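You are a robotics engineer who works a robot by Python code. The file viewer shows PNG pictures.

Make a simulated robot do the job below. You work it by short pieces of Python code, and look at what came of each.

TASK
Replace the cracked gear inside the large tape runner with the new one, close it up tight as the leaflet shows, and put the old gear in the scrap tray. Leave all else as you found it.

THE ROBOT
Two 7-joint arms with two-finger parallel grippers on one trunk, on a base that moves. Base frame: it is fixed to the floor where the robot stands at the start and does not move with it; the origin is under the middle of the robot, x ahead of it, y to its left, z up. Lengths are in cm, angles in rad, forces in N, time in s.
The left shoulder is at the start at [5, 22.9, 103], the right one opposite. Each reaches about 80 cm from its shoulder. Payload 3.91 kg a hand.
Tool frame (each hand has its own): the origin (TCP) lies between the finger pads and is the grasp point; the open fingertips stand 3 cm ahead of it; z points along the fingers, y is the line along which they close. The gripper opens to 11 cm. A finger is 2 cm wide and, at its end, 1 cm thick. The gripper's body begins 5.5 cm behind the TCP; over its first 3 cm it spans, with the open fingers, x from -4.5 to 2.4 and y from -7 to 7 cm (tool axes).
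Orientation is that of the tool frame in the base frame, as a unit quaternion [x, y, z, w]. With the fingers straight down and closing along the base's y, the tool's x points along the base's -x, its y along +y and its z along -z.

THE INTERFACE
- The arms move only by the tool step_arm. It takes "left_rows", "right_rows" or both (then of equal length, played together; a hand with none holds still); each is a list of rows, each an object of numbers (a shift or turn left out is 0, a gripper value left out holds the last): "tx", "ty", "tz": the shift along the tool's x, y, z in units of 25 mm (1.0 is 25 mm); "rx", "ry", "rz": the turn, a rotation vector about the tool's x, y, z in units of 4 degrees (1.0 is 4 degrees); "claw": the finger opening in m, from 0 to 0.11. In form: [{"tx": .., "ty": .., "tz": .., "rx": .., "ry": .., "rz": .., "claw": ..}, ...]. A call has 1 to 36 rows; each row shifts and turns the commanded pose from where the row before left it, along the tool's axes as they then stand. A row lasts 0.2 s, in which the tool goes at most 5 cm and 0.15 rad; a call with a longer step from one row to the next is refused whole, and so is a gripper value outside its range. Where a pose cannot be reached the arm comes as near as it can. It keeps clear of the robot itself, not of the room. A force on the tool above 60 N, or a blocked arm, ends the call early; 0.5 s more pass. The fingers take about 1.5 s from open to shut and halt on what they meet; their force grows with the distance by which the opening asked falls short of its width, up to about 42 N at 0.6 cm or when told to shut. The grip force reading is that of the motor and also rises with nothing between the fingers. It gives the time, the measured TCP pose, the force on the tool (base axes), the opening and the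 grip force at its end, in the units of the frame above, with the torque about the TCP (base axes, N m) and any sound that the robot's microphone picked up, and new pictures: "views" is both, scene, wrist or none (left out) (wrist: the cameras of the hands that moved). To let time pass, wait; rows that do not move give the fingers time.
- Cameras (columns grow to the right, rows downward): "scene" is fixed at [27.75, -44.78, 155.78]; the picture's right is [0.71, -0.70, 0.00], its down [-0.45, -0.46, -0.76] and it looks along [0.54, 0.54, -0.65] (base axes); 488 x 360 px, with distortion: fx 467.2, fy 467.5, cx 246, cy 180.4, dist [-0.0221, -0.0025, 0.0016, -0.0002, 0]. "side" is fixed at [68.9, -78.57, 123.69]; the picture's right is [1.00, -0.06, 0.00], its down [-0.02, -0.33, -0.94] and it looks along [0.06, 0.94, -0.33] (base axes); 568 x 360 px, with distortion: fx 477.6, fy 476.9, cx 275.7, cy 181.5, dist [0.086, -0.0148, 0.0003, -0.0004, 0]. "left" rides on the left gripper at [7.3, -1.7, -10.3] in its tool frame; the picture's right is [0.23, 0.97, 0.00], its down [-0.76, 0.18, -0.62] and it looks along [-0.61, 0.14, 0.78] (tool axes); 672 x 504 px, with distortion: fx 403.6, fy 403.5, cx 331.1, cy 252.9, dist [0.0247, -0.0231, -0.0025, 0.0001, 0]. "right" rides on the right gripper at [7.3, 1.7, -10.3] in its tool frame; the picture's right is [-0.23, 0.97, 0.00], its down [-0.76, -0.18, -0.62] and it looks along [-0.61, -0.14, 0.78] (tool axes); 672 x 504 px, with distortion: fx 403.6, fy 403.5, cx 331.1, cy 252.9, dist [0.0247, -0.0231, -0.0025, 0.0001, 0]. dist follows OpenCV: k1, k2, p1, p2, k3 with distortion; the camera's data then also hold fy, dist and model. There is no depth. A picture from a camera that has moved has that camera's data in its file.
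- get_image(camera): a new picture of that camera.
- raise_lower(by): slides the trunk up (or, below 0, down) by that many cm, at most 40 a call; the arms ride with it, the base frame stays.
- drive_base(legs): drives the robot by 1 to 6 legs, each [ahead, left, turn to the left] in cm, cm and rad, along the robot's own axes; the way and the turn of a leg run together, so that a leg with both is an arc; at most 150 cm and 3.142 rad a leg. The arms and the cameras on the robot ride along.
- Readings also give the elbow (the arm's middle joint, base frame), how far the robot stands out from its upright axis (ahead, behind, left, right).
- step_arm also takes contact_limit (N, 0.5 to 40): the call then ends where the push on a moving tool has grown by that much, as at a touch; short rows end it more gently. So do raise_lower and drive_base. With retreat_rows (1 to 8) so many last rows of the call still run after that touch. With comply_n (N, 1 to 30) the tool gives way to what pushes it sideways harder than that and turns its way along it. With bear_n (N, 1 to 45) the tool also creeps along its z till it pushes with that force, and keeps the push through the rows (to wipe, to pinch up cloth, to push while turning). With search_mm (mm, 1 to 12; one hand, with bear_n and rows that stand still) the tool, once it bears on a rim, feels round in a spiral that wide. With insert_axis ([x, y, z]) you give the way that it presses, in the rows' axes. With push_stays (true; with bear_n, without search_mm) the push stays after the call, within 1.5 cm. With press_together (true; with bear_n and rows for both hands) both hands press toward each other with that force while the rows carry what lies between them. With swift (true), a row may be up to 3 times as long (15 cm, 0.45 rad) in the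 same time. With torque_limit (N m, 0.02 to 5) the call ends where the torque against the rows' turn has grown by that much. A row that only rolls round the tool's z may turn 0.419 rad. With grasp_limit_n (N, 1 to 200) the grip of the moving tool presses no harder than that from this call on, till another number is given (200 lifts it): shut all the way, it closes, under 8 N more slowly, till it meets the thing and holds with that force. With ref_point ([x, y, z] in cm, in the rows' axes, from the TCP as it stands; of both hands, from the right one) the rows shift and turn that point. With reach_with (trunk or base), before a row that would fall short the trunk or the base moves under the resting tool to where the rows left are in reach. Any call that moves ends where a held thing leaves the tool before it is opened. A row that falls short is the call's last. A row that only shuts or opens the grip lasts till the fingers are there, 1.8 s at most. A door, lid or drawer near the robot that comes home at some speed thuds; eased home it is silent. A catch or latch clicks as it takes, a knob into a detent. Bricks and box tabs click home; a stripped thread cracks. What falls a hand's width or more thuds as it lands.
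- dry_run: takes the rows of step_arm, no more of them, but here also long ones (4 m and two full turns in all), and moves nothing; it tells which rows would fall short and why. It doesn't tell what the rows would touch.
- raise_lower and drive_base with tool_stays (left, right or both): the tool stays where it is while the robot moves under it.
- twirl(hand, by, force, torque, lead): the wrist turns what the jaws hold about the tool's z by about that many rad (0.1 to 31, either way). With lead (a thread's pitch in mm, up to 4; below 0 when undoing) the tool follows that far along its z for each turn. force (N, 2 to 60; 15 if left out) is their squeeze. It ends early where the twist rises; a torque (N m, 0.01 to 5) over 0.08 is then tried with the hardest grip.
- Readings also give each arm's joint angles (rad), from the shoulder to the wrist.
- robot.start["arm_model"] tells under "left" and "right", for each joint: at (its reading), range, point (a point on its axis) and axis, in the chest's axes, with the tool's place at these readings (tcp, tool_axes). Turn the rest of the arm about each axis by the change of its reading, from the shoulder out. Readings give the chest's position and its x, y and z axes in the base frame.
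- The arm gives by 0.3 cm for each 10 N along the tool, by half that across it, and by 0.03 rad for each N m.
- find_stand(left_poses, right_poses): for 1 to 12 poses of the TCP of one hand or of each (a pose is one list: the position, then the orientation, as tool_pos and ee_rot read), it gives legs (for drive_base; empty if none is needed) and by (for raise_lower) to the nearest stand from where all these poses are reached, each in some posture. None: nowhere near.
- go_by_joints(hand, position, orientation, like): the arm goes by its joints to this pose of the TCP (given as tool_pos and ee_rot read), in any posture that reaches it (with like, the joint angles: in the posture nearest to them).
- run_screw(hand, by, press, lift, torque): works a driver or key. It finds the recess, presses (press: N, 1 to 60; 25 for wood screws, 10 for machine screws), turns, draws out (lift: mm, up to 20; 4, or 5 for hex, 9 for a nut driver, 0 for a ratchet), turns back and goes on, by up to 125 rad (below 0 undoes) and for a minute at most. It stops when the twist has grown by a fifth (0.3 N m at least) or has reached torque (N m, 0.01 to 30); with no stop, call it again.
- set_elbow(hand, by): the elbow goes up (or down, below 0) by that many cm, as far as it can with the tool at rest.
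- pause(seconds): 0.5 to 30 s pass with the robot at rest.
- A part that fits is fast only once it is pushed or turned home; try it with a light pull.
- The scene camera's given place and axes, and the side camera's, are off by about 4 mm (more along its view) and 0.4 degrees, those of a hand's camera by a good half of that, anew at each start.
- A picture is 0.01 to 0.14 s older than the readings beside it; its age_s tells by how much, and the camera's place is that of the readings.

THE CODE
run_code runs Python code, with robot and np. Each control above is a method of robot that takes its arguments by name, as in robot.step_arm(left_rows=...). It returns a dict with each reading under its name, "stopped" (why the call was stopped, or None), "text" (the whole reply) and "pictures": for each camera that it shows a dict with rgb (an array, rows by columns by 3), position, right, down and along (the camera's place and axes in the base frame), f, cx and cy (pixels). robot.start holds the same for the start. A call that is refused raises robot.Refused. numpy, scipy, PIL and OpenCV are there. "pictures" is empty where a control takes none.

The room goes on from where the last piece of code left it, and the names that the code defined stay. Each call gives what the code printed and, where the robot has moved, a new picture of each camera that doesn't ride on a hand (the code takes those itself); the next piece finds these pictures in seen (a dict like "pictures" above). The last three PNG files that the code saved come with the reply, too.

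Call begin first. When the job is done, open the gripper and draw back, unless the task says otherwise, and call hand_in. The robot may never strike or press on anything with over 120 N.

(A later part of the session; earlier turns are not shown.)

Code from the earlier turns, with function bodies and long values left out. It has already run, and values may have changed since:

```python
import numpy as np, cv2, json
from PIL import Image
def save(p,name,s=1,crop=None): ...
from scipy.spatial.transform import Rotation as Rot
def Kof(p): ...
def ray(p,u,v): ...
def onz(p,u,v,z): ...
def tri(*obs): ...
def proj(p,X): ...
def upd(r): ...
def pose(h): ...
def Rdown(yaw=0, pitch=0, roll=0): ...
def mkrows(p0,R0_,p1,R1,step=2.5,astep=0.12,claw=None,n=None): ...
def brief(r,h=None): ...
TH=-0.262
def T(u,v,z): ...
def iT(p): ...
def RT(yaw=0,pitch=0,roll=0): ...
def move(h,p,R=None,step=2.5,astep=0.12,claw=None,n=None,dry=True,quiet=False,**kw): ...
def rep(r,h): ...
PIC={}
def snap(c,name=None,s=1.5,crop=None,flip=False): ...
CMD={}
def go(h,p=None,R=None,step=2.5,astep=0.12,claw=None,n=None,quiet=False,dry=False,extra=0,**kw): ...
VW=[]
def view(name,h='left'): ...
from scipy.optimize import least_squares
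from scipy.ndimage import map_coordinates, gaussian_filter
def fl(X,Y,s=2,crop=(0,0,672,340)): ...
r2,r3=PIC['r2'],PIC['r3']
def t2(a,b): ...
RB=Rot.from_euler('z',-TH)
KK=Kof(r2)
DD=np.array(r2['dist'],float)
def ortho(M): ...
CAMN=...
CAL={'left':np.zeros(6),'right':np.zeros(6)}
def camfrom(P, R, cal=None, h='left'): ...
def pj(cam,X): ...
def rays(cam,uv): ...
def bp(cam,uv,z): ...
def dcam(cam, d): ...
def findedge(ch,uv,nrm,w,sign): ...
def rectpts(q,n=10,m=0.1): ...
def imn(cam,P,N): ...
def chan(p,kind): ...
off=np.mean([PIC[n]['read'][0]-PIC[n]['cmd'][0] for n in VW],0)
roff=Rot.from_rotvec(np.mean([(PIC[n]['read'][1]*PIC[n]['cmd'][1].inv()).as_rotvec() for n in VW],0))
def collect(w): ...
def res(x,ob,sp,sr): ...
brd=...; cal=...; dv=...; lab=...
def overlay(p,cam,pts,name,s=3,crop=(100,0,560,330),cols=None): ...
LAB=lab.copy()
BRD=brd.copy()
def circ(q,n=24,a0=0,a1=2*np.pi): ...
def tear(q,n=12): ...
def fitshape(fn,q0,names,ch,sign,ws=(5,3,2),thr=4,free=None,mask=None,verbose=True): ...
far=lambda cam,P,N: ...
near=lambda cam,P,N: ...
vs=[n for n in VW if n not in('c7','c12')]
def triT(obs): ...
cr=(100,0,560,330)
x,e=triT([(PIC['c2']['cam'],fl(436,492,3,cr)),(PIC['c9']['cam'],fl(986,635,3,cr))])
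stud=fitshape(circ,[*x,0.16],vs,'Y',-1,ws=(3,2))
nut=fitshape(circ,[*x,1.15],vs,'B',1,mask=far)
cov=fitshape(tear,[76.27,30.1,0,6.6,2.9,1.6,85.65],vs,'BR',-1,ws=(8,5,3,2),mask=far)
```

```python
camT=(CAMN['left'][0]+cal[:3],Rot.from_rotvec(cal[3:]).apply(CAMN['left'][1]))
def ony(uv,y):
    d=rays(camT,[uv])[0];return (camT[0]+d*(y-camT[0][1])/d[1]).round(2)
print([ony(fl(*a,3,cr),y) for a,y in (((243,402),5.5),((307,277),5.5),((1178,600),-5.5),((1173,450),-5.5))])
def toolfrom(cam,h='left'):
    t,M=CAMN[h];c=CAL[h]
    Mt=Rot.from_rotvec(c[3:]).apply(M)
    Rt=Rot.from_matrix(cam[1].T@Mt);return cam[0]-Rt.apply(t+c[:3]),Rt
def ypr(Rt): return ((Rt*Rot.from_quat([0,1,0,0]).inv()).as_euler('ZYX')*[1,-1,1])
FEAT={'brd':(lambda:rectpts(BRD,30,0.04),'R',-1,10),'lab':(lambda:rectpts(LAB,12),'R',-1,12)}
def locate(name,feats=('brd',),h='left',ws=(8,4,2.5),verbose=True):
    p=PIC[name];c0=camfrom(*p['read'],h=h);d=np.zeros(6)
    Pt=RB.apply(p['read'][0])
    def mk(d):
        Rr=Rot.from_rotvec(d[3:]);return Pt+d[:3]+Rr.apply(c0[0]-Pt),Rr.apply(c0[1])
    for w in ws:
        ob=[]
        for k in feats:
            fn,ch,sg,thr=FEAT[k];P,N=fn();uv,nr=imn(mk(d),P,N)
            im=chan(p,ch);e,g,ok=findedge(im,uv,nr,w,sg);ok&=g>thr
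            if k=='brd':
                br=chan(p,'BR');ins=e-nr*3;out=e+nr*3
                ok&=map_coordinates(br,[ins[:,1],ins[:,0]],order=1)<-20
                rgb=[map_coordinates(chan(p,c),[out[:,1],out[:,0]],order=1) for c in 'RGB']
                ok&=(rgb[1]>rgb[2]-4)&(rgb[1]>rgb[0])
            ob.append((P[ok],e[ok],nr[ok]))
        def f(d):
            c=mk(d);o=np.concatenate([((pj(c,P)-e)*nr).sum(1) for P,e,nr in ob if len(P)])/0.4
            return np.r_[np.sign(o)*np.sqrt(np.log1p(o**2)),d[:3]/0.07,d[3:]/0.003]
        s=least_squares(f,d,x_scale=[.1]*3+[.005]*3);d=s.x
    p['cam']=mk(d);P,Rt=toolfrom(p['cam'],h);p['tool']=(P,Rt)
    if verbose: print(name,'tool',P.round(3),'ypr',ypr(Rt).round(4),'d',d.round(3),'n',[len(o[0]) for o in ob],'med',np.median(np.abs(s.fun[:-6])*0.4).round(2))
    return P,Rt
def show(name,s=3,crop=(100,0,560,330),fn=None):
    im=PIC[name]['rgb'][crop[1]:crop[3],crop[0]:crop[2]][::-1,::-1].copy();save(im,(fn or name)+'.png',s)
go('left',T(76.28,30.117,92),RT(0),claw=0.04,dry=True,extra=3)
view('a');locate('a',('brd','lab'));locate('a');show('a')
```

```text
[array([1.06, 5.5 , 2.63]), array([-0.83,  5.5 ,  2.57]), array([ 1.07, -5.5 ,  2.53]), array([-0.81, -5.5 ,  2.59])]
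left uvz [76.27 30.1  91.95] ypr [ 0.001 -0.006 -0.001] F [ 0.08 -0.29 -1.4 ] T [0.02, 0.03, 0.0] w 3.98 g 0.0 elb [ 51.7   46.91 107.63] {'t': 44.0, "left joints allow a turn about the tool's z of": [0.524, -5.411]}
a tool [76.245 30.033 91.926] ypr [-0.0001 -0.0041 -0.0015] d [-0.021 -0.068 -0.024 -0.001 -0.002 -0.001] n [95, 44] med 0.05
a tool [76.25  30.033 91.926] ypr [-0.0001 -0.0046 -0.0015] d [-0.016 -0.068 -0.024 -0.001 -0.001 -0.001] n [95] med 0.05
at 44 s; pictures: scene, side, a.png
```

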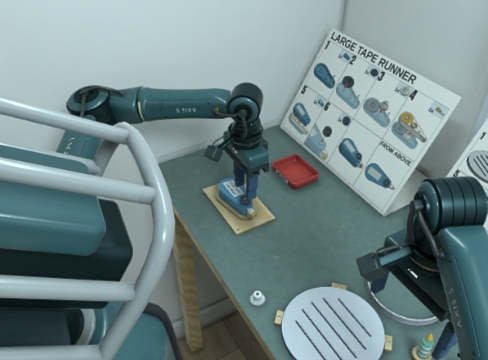

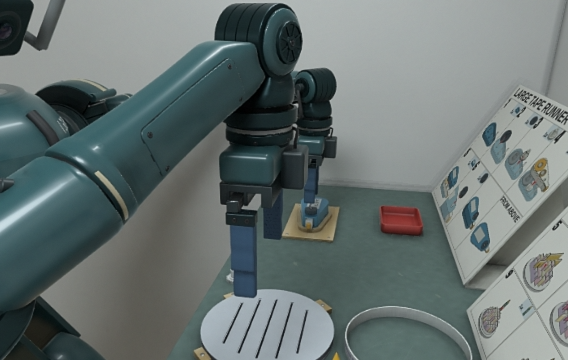

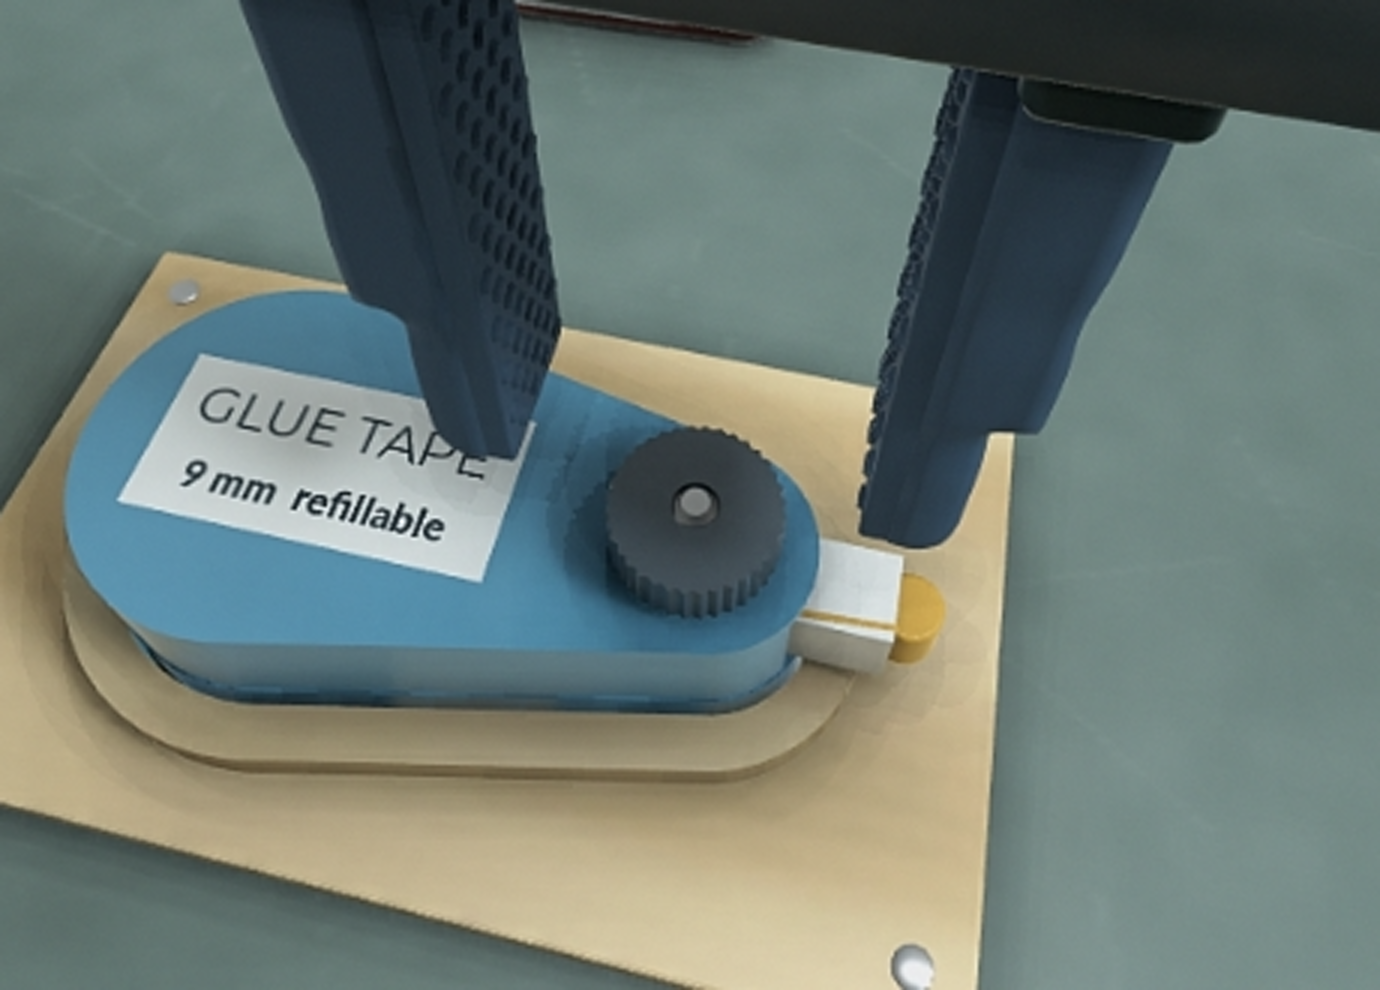

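```python
go('left',T(80.2,28.2,91),RT(0),claw=0.0,dry=True,extra=3,quiet=True)
go('left',T(80.2,28.2,86.3),quiet=True)
view('a');locate('a');show('a')
r=go('left',T(80.2,28.2,84.8),step=0.1,contact_limit=2)
r=upd(robot.pause(seconds=0.6));rep(r,'left')
view('b');locate('b');show('b')
go('left',T(80.2,28.2,87),quiet=True)
go('left',T(80.2,21,87),quiet=True)
go('left',T(80.2,21,85.7),quiet=True)
r=go('left',T(80.2,21,84.2),step=0.1,contact_limit=2)
r=upd(robot.pause(seconds=0.6));rep(r,'left')
view('b2');locate('b2')
go('left',T(80.2,21,92),quiet=True)
```

```text
a tool [80.206 28.13  86.335] ypr [ 0.0006 -0.0065 -0.0009] d [-0.053  0.023 -0.085 -0.     0.001 -0.001] n [46] med 0.04
left uvz [80.28 28.24 85.57] ypr [ 0.001 -0.006 -0.001] F [-0.61 -0.06 -0.5 ] T [0.04, 0.01, -0.01] w 0.03 g 32.5 elb [ 55.09  44.38 106.38] {'stopped': "stopped in row 10 (left hand): the force on the tool changed by as much as was asked; the commanded pose now lies on the row's line, as far along as the tool got", 't': 48.5, "left joints allow a turn about the tool's z of": [0.524, -5.411], 'stopped in row 10 (left hand)': "the force on the tool changed by as much as was asked; the commanded pose now lies on the row's line, as far along as the tool got"}
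left uvz [80.28 28.23 85.57] ypr [ 0.001 -0.006 -0.001] F [0.09 0.44 0.3 ] T [-0.01, -0.03, -0.01] w 0.03 g 32.5 elb [ 55.09  44.38 106.38] {'t': 49.1}
b tool [80.227 28.135 85.539] ypr [ 0.001  -0.0065 -0.0005] d [-0.051 -0.091 -0.031  0.     0.001 -0.   ] n [45] med 0.05
left uvz [79.98 20.92 84.93] ypr [ 0.001 -0.004 -0.001] F [1.31 0.14 0.3 ] T [-0.01, -0.01, 0.0] w 0.03 g 32.8 elb [ 58.43  41.47 105.9 ] {'stopped': "stopped in row 10 (left hand): the force on the tool changed by as much as was asked; the commanded pose now lies on the row's line, as far along as the tool got", 't': 54.1, "left joints allow a turn about the tool's z of": [0.698, -5.236], 'stopped in row 10 (left hand)': "the force on the tool changed by as much as was asked; the commanded pose now lies on the row's line, as far along as the tool got"}
left uvz [79.98 20.92 84.93] ypr [ 0.001 -0.004 -0.001] F [ 0.72 -0.74 -0.1 ] T [-0.02, -0.03, 0.03] w 0.03 g 32.2 elb [ 58.79  41.54 106.04] {'t': 54.7}
b2 tool [80.071 20.856 84.96 ] ypr [ 0.0003 -0.0035 -0.0006] d [ 0.09  -0.064  0.03  -0.    -0.    -0.001] n [20] med 0.05
at 56 s; pictures: scene, side, a.png, b.png
```

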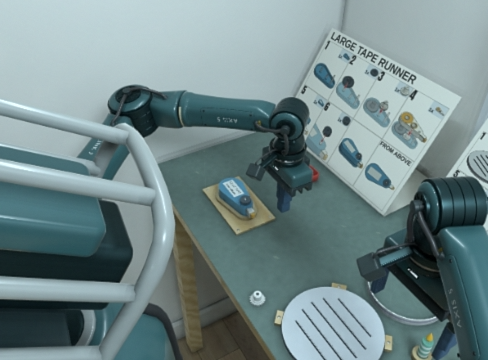

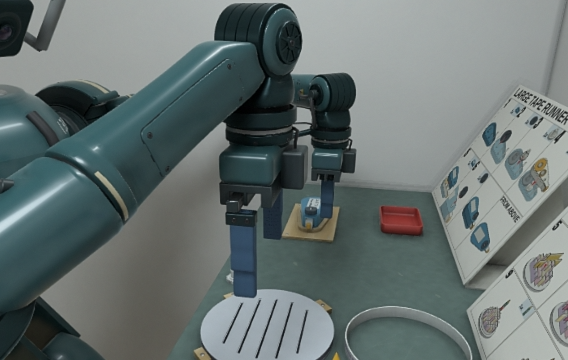

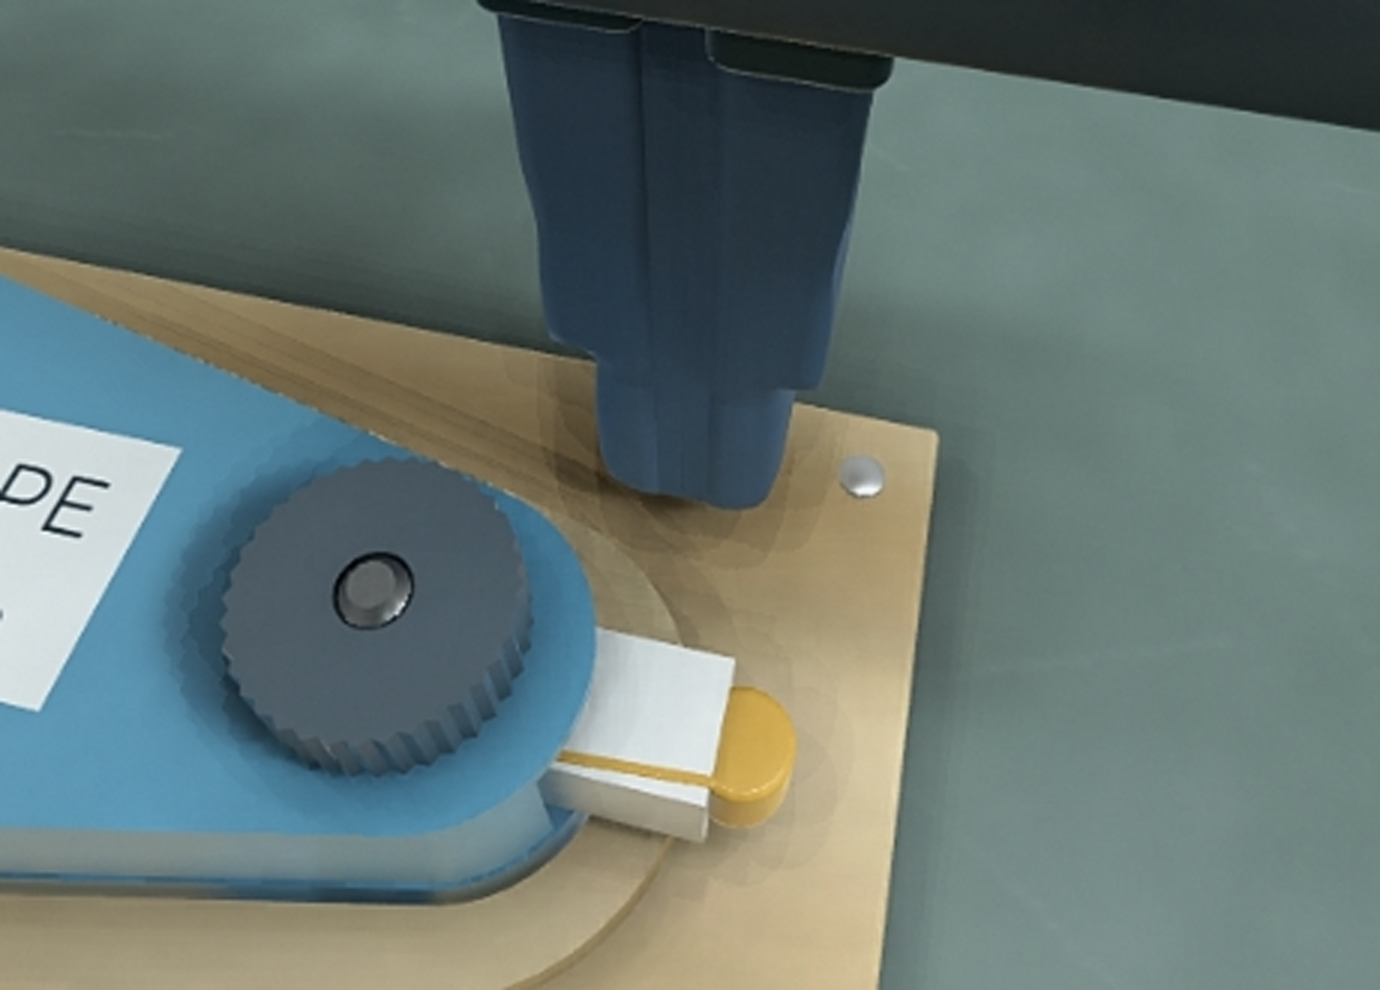

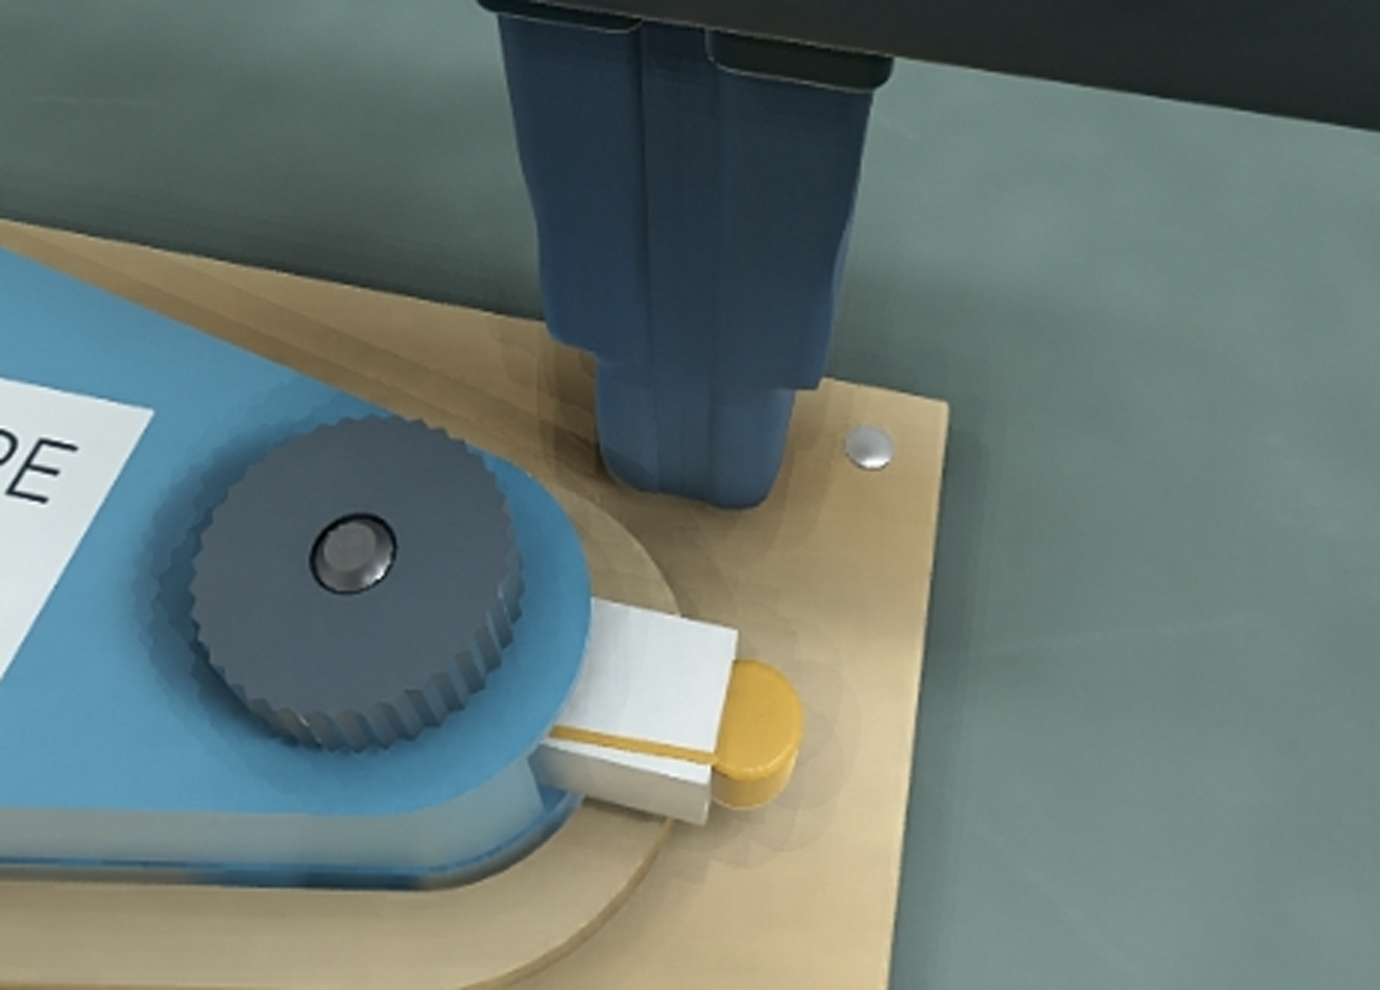

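```python
TIP=2.95;ZT=82.0
def Rt_(yaw=0,pitch=0,roll=0): return Rdown(yaw,pitch,roll)   # in table frame
def goT(P,Rt=None,h='left',**kw):
    return go(h,T(*P),None if Rt is None else RB.inv()*Rt,**kw)
def rel(d=(0,0,0),rot=None,h='left',**kw):
    p,R=CMD[h]
    if rot is not None: R=RB.inv()*Rot.from_rotvec(rot)*RB*R
    return go(h,p+T(*d),R,**kw)
def servo(P,Rt,name='a',feats=('brd',),tol=0.025,it=3,verbose=True,zfix=True):
    for k in range(it+1):
        view(name);Pm,Rm=locate(name,feats,verbose=False)
        e=np.array(P)-Pm;er=(Rt*Rm.inv()).as_rotvec()
        if not zfix: e[2]=0
        if (np.abs(e).max()<tol and np.abs(er).max()<0.004) or k==it: break
        assert np.abs(e).max()<0.6 and np.abs(er).max()<0.05,(e,er)
        rel(e,er,quiet=True,extra=1)
    if verbose: print('servo',k,'tool',Pm.round(3),'ypr',ypr(Rm).round(4),'err',e.round(3))
    return Pm,Rm
def grip(w,lim=None,h='left',n=2,quiet=False):
    kw={} if lim is None else {'grasp_limit_n':lim}
    r=upd(robot.step_arm(**{h+'_rows':[{'claw':w}]+[{'tx':0.}]*n},**kw))
    if not quiet: rep(r,h)
    return r
def force(h='left',s=0.8):
    r=upd(robot.pause(seconds=s));return iT(r[h+'_force']),iT(r[h+'_torque'])
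NUT=np.array([76.279,30.117])
goT([*NUT,92],Rt_(0),claw=0.036,extra=3,quiet=True)
goT([*NUT,90.2],Rt_(0),quiet=True)
servo([*NUT,90.2],Rt_(0),feats=('brd','lab'))
rel((0,0,-1.45),step=0.4,contact_limit=5)
servo([*NUT,88.75],Rt_(0))
show('a')
print(force())
grip(0,20);print(force())
view('b');locate('b');show('b')
```

```text
servo 3 tool [76.257 30.066 90.207] ypr [ 0.     -0.0039  0.0001] err [ 0.022  0.051 -0.007]
left uvz [76.32 30.23 88.69] ypr [ 0.001 -0.004  0.001] F [ 0.27 -0.24 -0.8 ] T [-0.01, 0.0, 0.03] w 3.59 g 0.2 elb [ 51.77  46.87 106.31] {'t': 60.5, "left joints allow a turn about the tool's z of": [0.524, -5.411]}
servo 3 tool [76.305 30.142 88.686] ypr [0.0017 0.0063 0.003 ] err [-0.026 -0.025  0.064]
(array([0.8 , 1.25, 0.8 ]), array([ 0.  ,  0.  , -0.03]))
left uvz [76.3  30.12 88.74] ypr [-0.001  0.001  0.004] F [-0.12 -0.34 -0.6 ] T [-0.03, 0.01, 0.01] w 2.4 g 20.2 elb [ 51.4   46.99 106.48] {'t': 64.7, "left joints allow a turn about the tool's z of": [0.524, -5.411]}
(array([0.06, 0.53, 0.9 ]), array([ 0.02, -0.  , -0.02]))
b tool [76.308 30.11  88.662] ypr [0.0005 0.0025 0.0026] d [ 0.006 -0.011 -0.078 -0.002 -0.001  0.001] n [85] med 0.05
at 66 s; pictures: scene, side, a.png, b.png
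```

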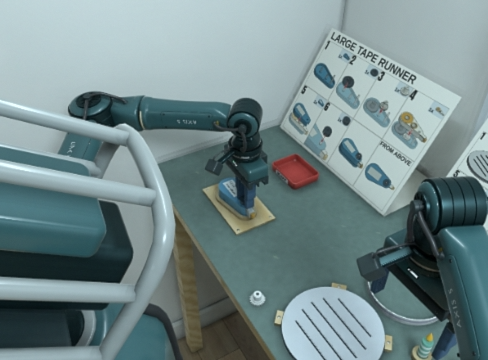

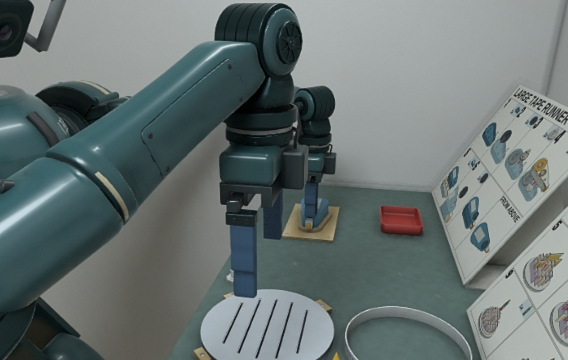

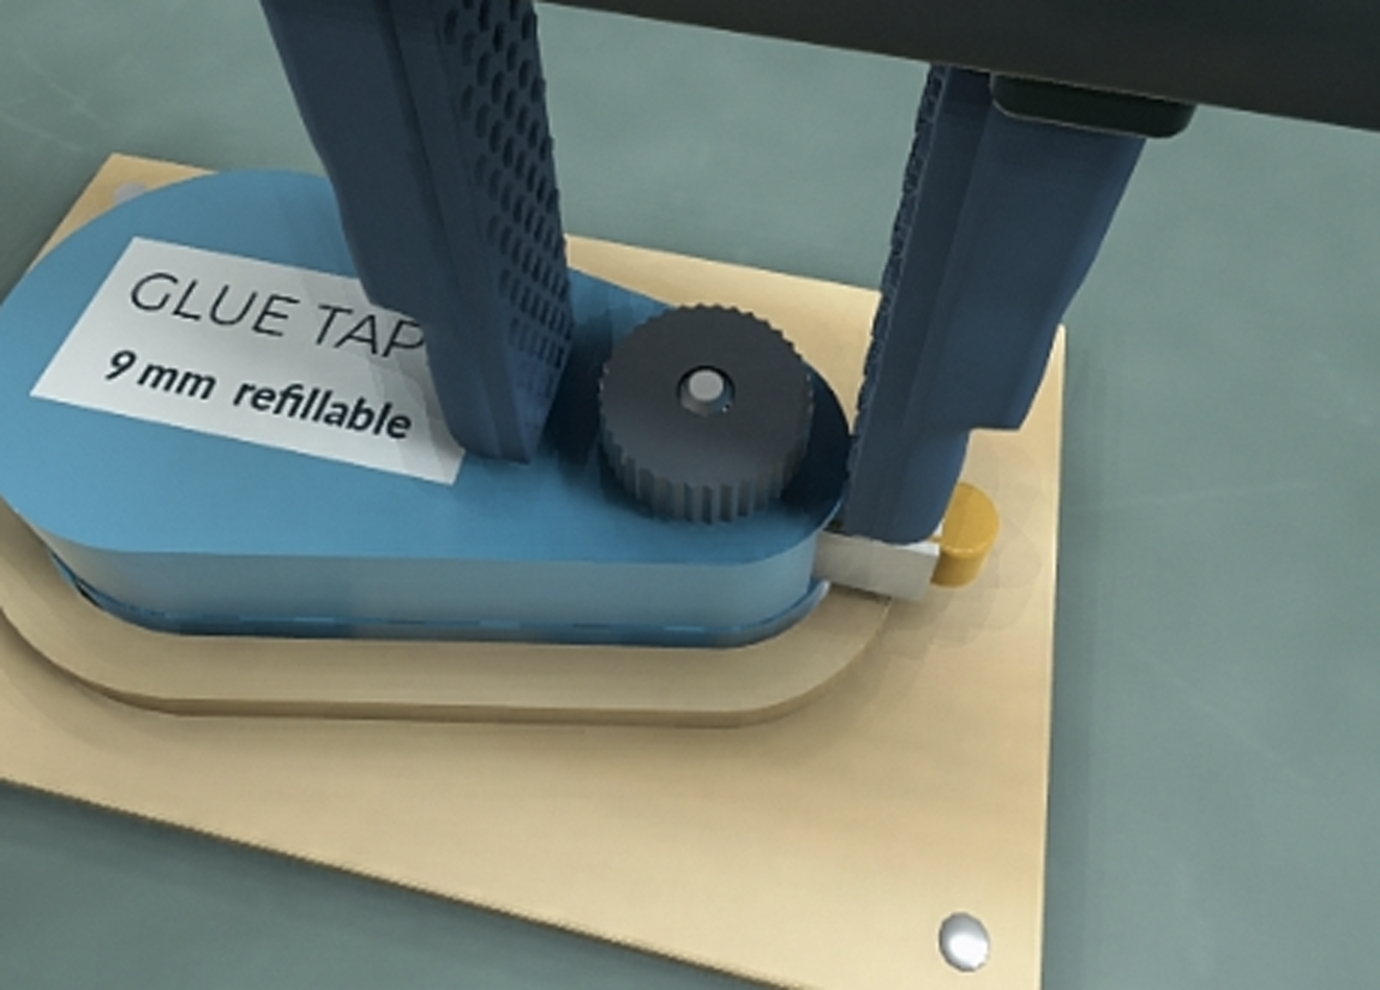

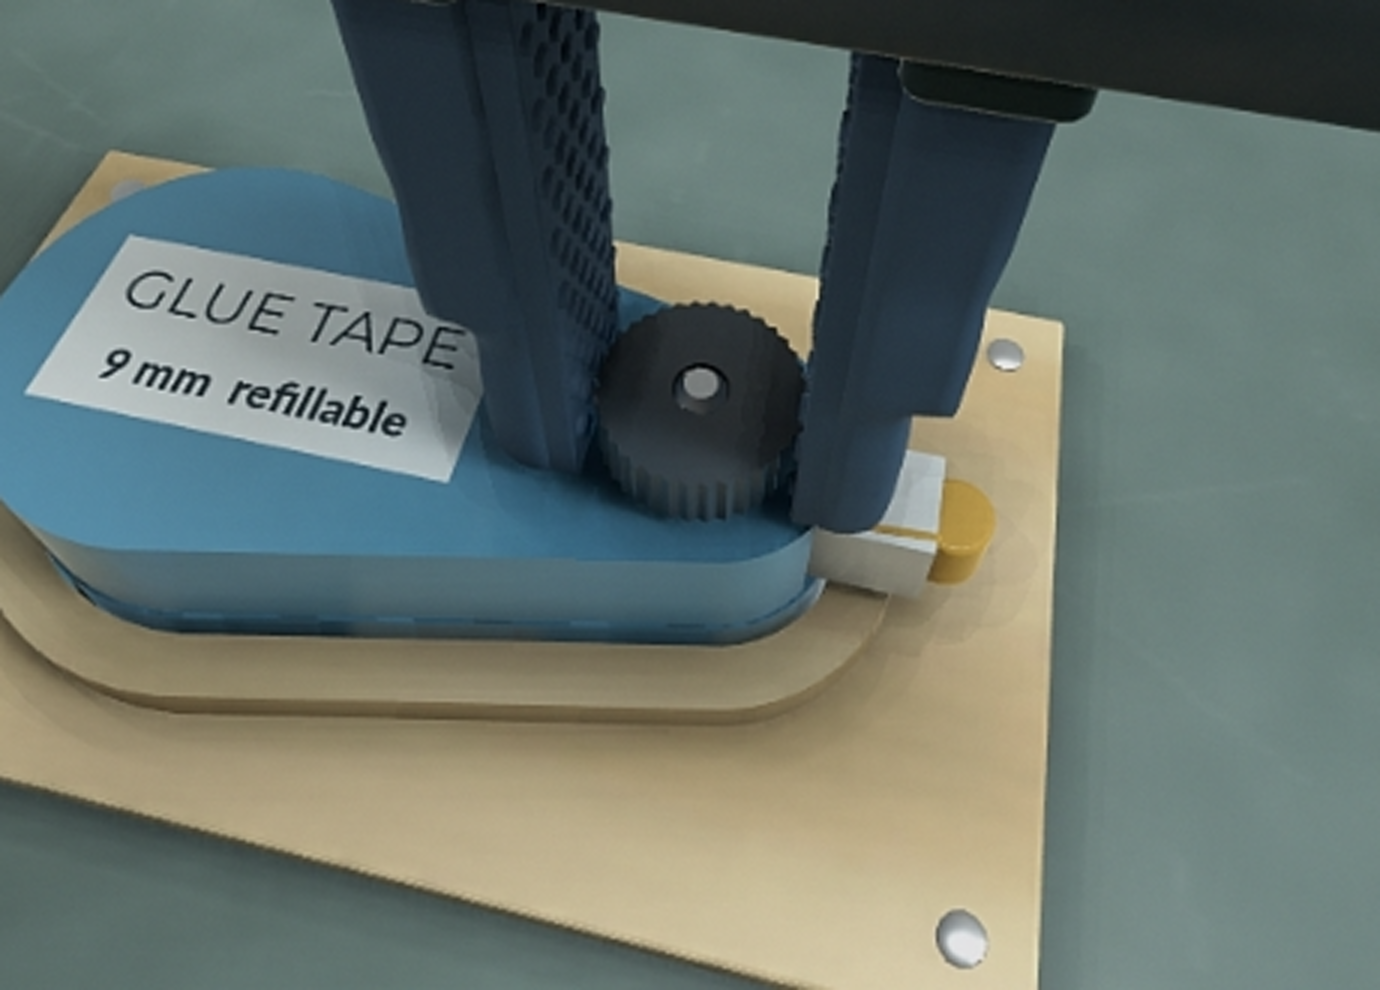

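```python
for k in range(8):
    r=rel((0,0,0),(0,0,0.04),quiet=True,extra=3)
    print(k,ypr(RB*pose('left')[1]).round(3),iT(r['left_force']),r['left_torque'],r['left_width'],r.get('sound'))
view('b');locate('b');show('b')
```

```text
0 [0.04  0.004 0.002] [ 0.19  0.46 -0.5 ] [-0.08, -0.06, -0.05] 2.4 None
1 [ 0.078  0.006 -0.001] [-0.49  0.28  0.1 ] [0.02, -0.03, -0.08] 2.4 None
2 [0.12  0.008 0.005] [ 0.44  1.05 -0.4 ] [0.04, -0.05, -0.12] 2.4 None
3 [0.16  0.006 0.002] [-0.05  0.19  0.1 ] [-0.02, 0.02, -0.05] 2.4 None
4 [0.198 0.006 0.002] [-0.37  0.62  0.6 ] [-0.02, 0.04, -0.09] 2.4 None
5 [0.238 0.004 0.002] [0.35 0.61 0.6 ] [0.01, -0.01, -0.06] 2.4 None
6 [0.28  0.004 0.004] [ 0.08 -0.7   0.  ] [-0.03, 0.04, -0.07] 2.4 None
7 [ 0.32   0.006 -0.   ] [ 2.15 -2.22 -0.3 ] [-0.03, -0.07, -0.07] 2.4 None
b tool [76.337 30.079 88.683] ypr [0.3186 0.0071 0.0005] d [ 0.014 -0.006 -0.027  0.001 -0.001 -0.001] n [80] med 0.05
at 73 s; pictures: scene, side, b.png
```

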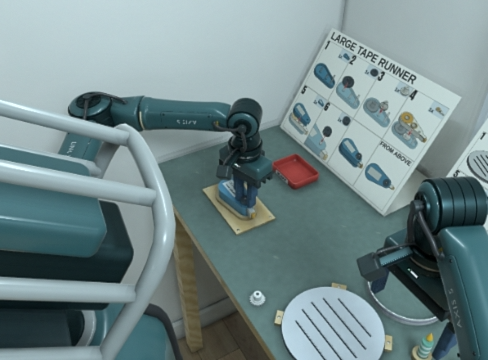

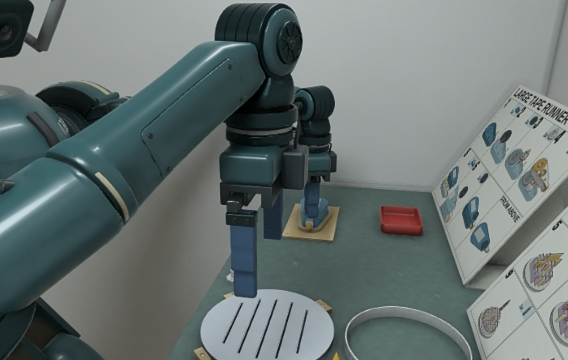

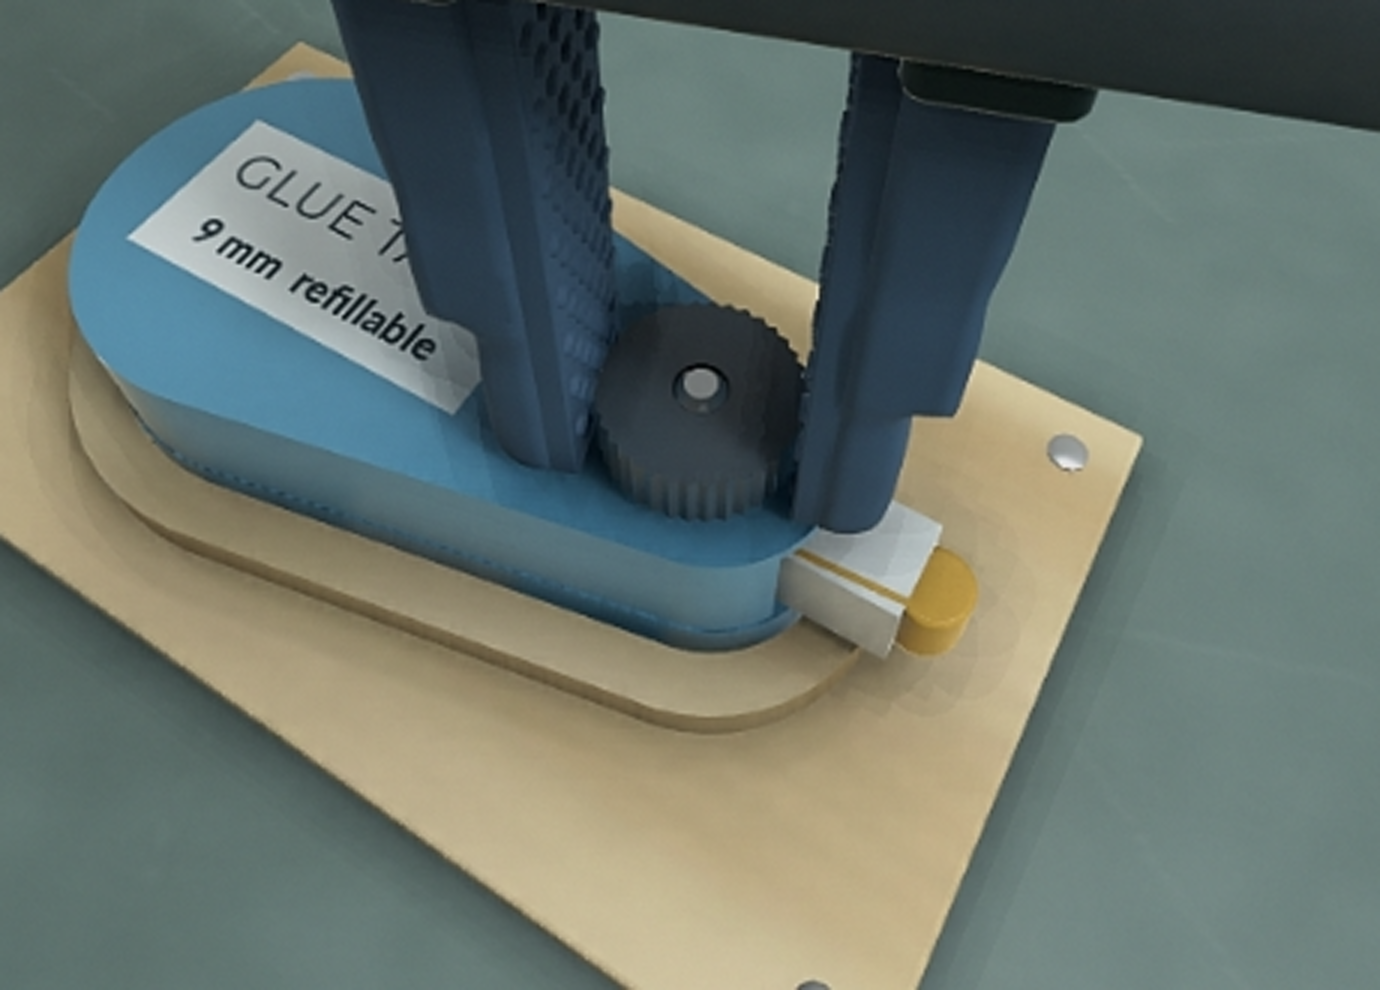

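```python
turned=0.32
for k in range(11):
    r=rel((0,0,0),(0,0,0.4),quiet=True,extra=3,astep=0.14);turned+=0.4
    F=iT(r['left_force'])
    view('b');P,Rm=locate('b',verbose=False)
    print(round(turned,2),P.round(3),iT(CMD['left'][0]),F,r['left_torque'],r['left_width'],r['stopped'])
    if F[2]>3: rel((0,0,0.03*F[2]),quiet=True)
    if r['stopped']: break
show('b')
```

```text
0.72 [76.379 30.114 88.657] [76.23 30.07 88.63] [0.28 0.49 2.6 ] [-0.08, -0.02, -0.03] 2.4 None
1.12 [76.375 30.112 88.673] [76.23 30.07 88.63] [ 0.37 -0.21  1.8 ] [0.0, 0.01, -0.05] 2.4 None
1.52 [76.347 30.089 88.682] [76.23 30.07 88.63] [ 0.05  1.36 -0.6 ] [-0.01, 0.01, 0.01] 2.4 None
1.92 [76.325 30.108 88.671] [76.23 30.07 88.63] [-0.56  1.3   2.3 ] [0.01, 0.02, 0.02] 2.4 None
2.32 [76.29  30.104 88.689] [76.23 30.07 88.63] [ 0.88 -0.18  0.2 ] [-0.03, 0.02, 0.01] 2.4 None
2.72 [76.297 30.086 88.692] [76.23 30.07 88.63] [ 0.65 -0.86  0.4 ] [-0.01, 0.01, 0.0] 2.4 None
3.12 [76.332 30.137 88.705] [76.23 30.07 88.63] [-2.21 -1.42  2.6 ] [0.01, 0.04, -0.03] 2.4 None
3.52 [76.283 30.139 88.702] [76.23 30.07 88.63] [ 0.73 -0.01  2.3 ] [0.0, 0.0, -0.02] 2.4 None
3.92 [76.3   30.104 88.704] [76.23 30.07 88.63] [-0.39  0.31  2.8 ] [-0.01, -0.02, -0.06] 2.4 None
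4.32 [76.291 30.089 88.721] [76.23 30.07 88.63] [0.26 0.59 3.  ] [0.02, 0.02, -0.03] 2.4 None
4.72 [76.287 30.084 88.733] [76.23 30.07 88.63] [-0.1   0.39  3.6 ] [0.01, -0.01, -0.02] 2.4 None
at 87 s; pictures: scene, side, b.png
```

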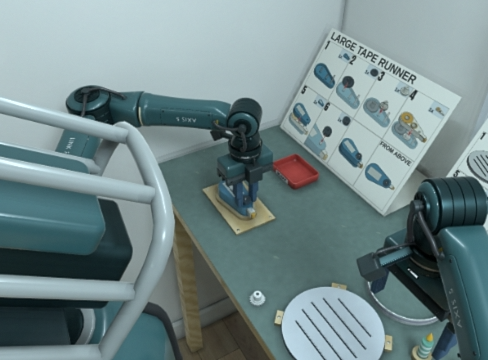

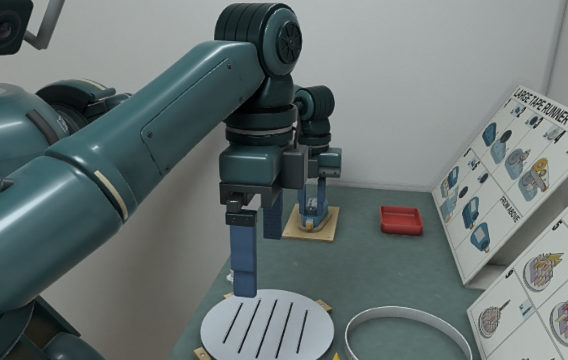

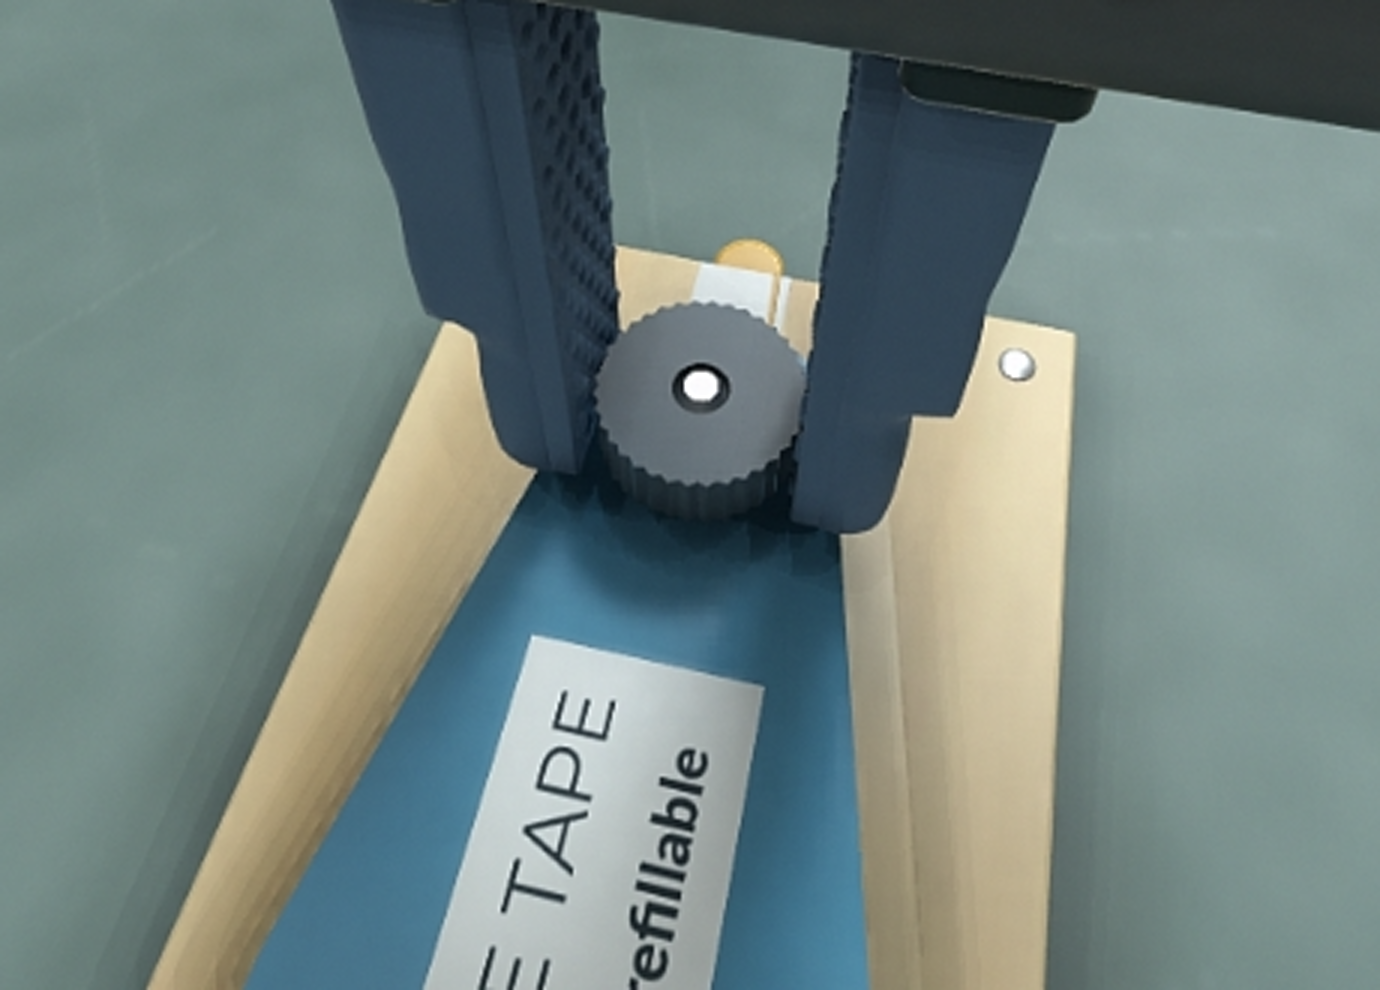

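```python
print(force(),iT(CMD['left'][0]))
def labfit(n):
    return fitshape(lambda q:rectpts(q,12),LAB,[n],'R',-1,ws=(6,3),free=[0,1,2,5],thr=12)
view('b');locate('b');labfit('b')
rel((0,0,0.15),quiet=True,extra=2);print(force())
view('b');locate('b');labfit('b')
rel((0,0,-0.15),quiet=True,extra=2);print(force())
view('b');locate('b');labfit('b');
```

```text
(array([-0.06, -0.53, -0.5 ]), array([0., 0., 0.])) [76.23 30.07 88.74]
b tool [76.279 30.107 88.738] ypr [-1.5604  0.0015  0.0069] d [ 0.126  0.047 -0.002  0.001 -0.001 -0.001] n [41] med 0.05
[76.206 35.752  0.019  1.309  2.815 85.674] n 25 med 0.04
(array([ 0.5 , -0.69, -1.2 ]), array([-0.06,  0.03, -0.04]))
b tool [76.288 30.099 88.907] ypr [-1.5613  0.0012  0.0068] d [-0.065 -0.066  0.007 -0.002  0.002  0.001] n [42] med 0.03
[76.219 35.744  0.018  1.309  2.815 85.84 ] n 25 med 0.03
(array([ 0.33,  0.3 , -0.9 ]), array([0., 0., 0.]))
b tool [76.293 30.088 88.738] ypr [-1.5615 -0.0011  0.0062] d [-0.01   0.049 -0.012 -0.001  0.001  0.001] n [41] med 0.08
[76.224 35.74   0.018  1.309  2.815 85.682] n 25 med 0.03
at 91 s; pictures: scene, side
```

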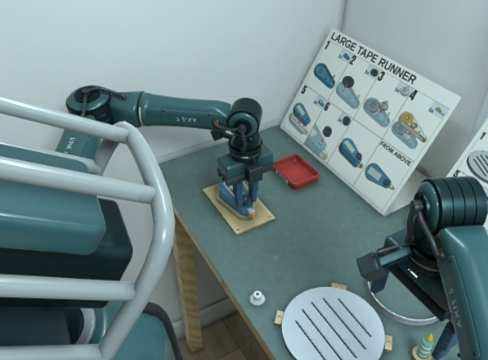

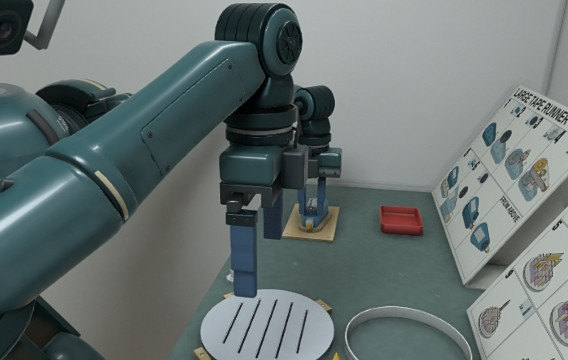

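```python
PITCH=0.1
def spin(a,dz=0.,astep=0.3,claw=None,**kw):
    # yaw by a (anticlockwise from above is +), rising by dz
    p,R=CMD['left'];n=max(1,int(np.ceil(abs(a)/astep)))
    rows=[]
    for i in range(n):
        row={'rz':float(-np.degrees(a/n)/4)}
        if dz: row['tz']=float(-dz/n/2.5)
        rows.append(row)
    r=upd(robot.step_arm(left_rows=rows,**kw))
    if r['stopped']: CMD['left']=pose('left');print(r['stopped'])
    else: CMD['left']=(p+R.apply([0,0,-dz]),R*Rot.from_rotvec([0,0,-a]))
    return r
def labz(n='b'):
    view(n);P,Rm=locate(n,verbose=False)
    q=fitshape(lambda q:rectpts(q,12),LAB,[n],'R',-1,ws=(7,3),free=[0,1,2,5],thr=12,verbose=False)
    return P,q
def undo_stroke(a=4.72):
    global turned
    grip(0.034,quiet=True,n=1);spin(-a,astep=0.4);grip(0,15,quiet=True,n=1)
    r=spin(a,a/2/np.pi*PITCH,astep=0.25);turned+=a
    F=force();P,q=labz()
    rel((0,0,0.15),quiet=True,extra=2);P2,q2=labz('b2');rel((0,0,-0.15),quiet=True,extra=1)
    print('turned',round(turned,2),'F',F,'w',r['left_width'],'tool',P.round(3),'label',q[[0,1,2,5]].round(3),'pull: tool',round(P2[2]-P[2],3),'label',round(q2[5]-q[5],3),r.get('sound'))
    return q2[5]-q[5]<0.4*(P2[2]-P[2])
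for k in range(3):
    free=undo_stroke()
    if free: break
show('b')
```

```text
turned 9.44 F (array([-0.01,  0.41, -0.9 ]), array([ 0.04, -0.02,  0.03])) w 2.39 tool [76.322 30.109 88.823] label [76.257 35.782  0.019 85.682] pull: tool 0.056 label 0.045 None
turned 14.16 F (array([-1.26,  1.22,  2.  ]), array([0.01, 0.02, 0.01])) w 2.41 tool [76.292 30.132 88.842] label [76.229 35.714  0.02  85.676] pull: tool 0.006 label 0.001 None
at 113 s; pictures: scene, side, b.png
```

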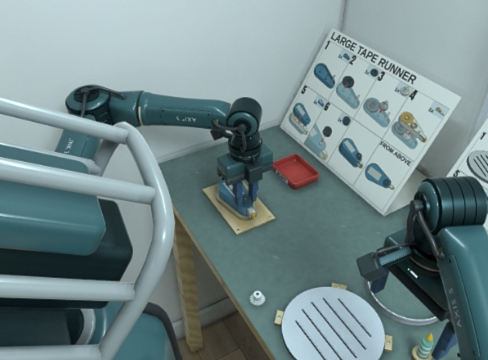

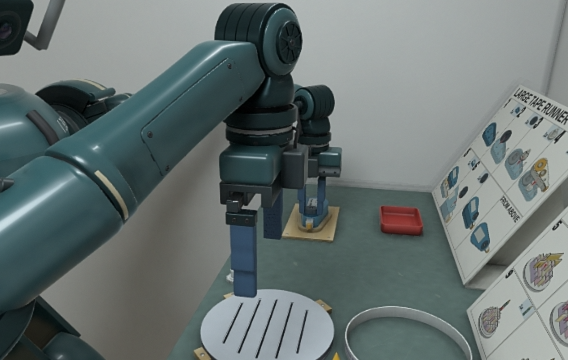

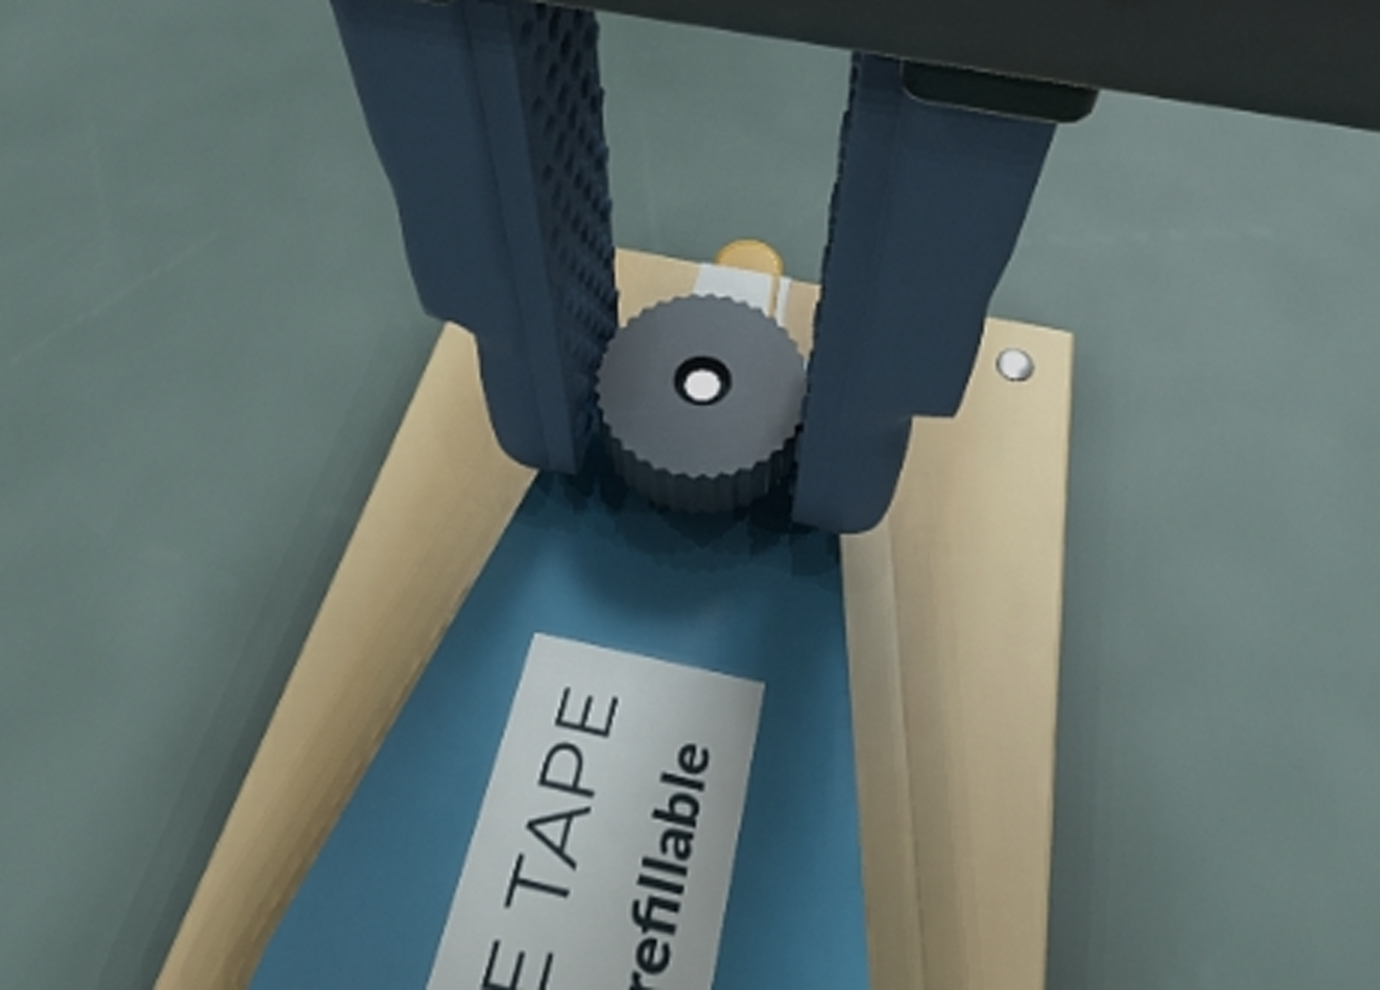

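```python
def nutz(n='b',z0=87.):
    s=fitshape(circ,stud,[n],'Y',-1,ws=(4,2),free=[0,1],verbose=False)
    q=fitshape(circ,[s[0],s[1],z0,1.24],[n],'Y',0,ws=(4,2),free=[2,3],verbose=False)
    return s[:2].round(3),q[2:].round(3)
print(nutz('b'))
def pull(d=0.3):
    P,q=labz()
    rel((0,0,d),quiet=True,extra=3);P2,q2=labz('b2');rel((0,0,-d),quiet=True,extra=2)
    print('   pull: tool',round(P2[2]-P[2],3),'label',round(q2[5]-q[5],3))
    return (P2[2]-P[2]>0.12) and q2[5]-q[5]<0.4*(P2[2]-P[2])
print(pull())
print(force(),labz(),iT(CMD['left'][0]))
```

```text
(array([76.332, 30.085]), array([86.96 ,  1.221]))
   pull: tool 0.196 label 0.183
False
(array([0.77, 0.21, 0.3 ]), array([-0.04,  0.01, -0.04])) (array([76.2696957 , 30.11790843, 88.84180863]), array([76.22071469, 35.70205303,  0.01845403,  1.30897214,  2.81518228, 85.68342316])) [76.23 30.07 88.89]
at 116 s; pictures: scene, side
```

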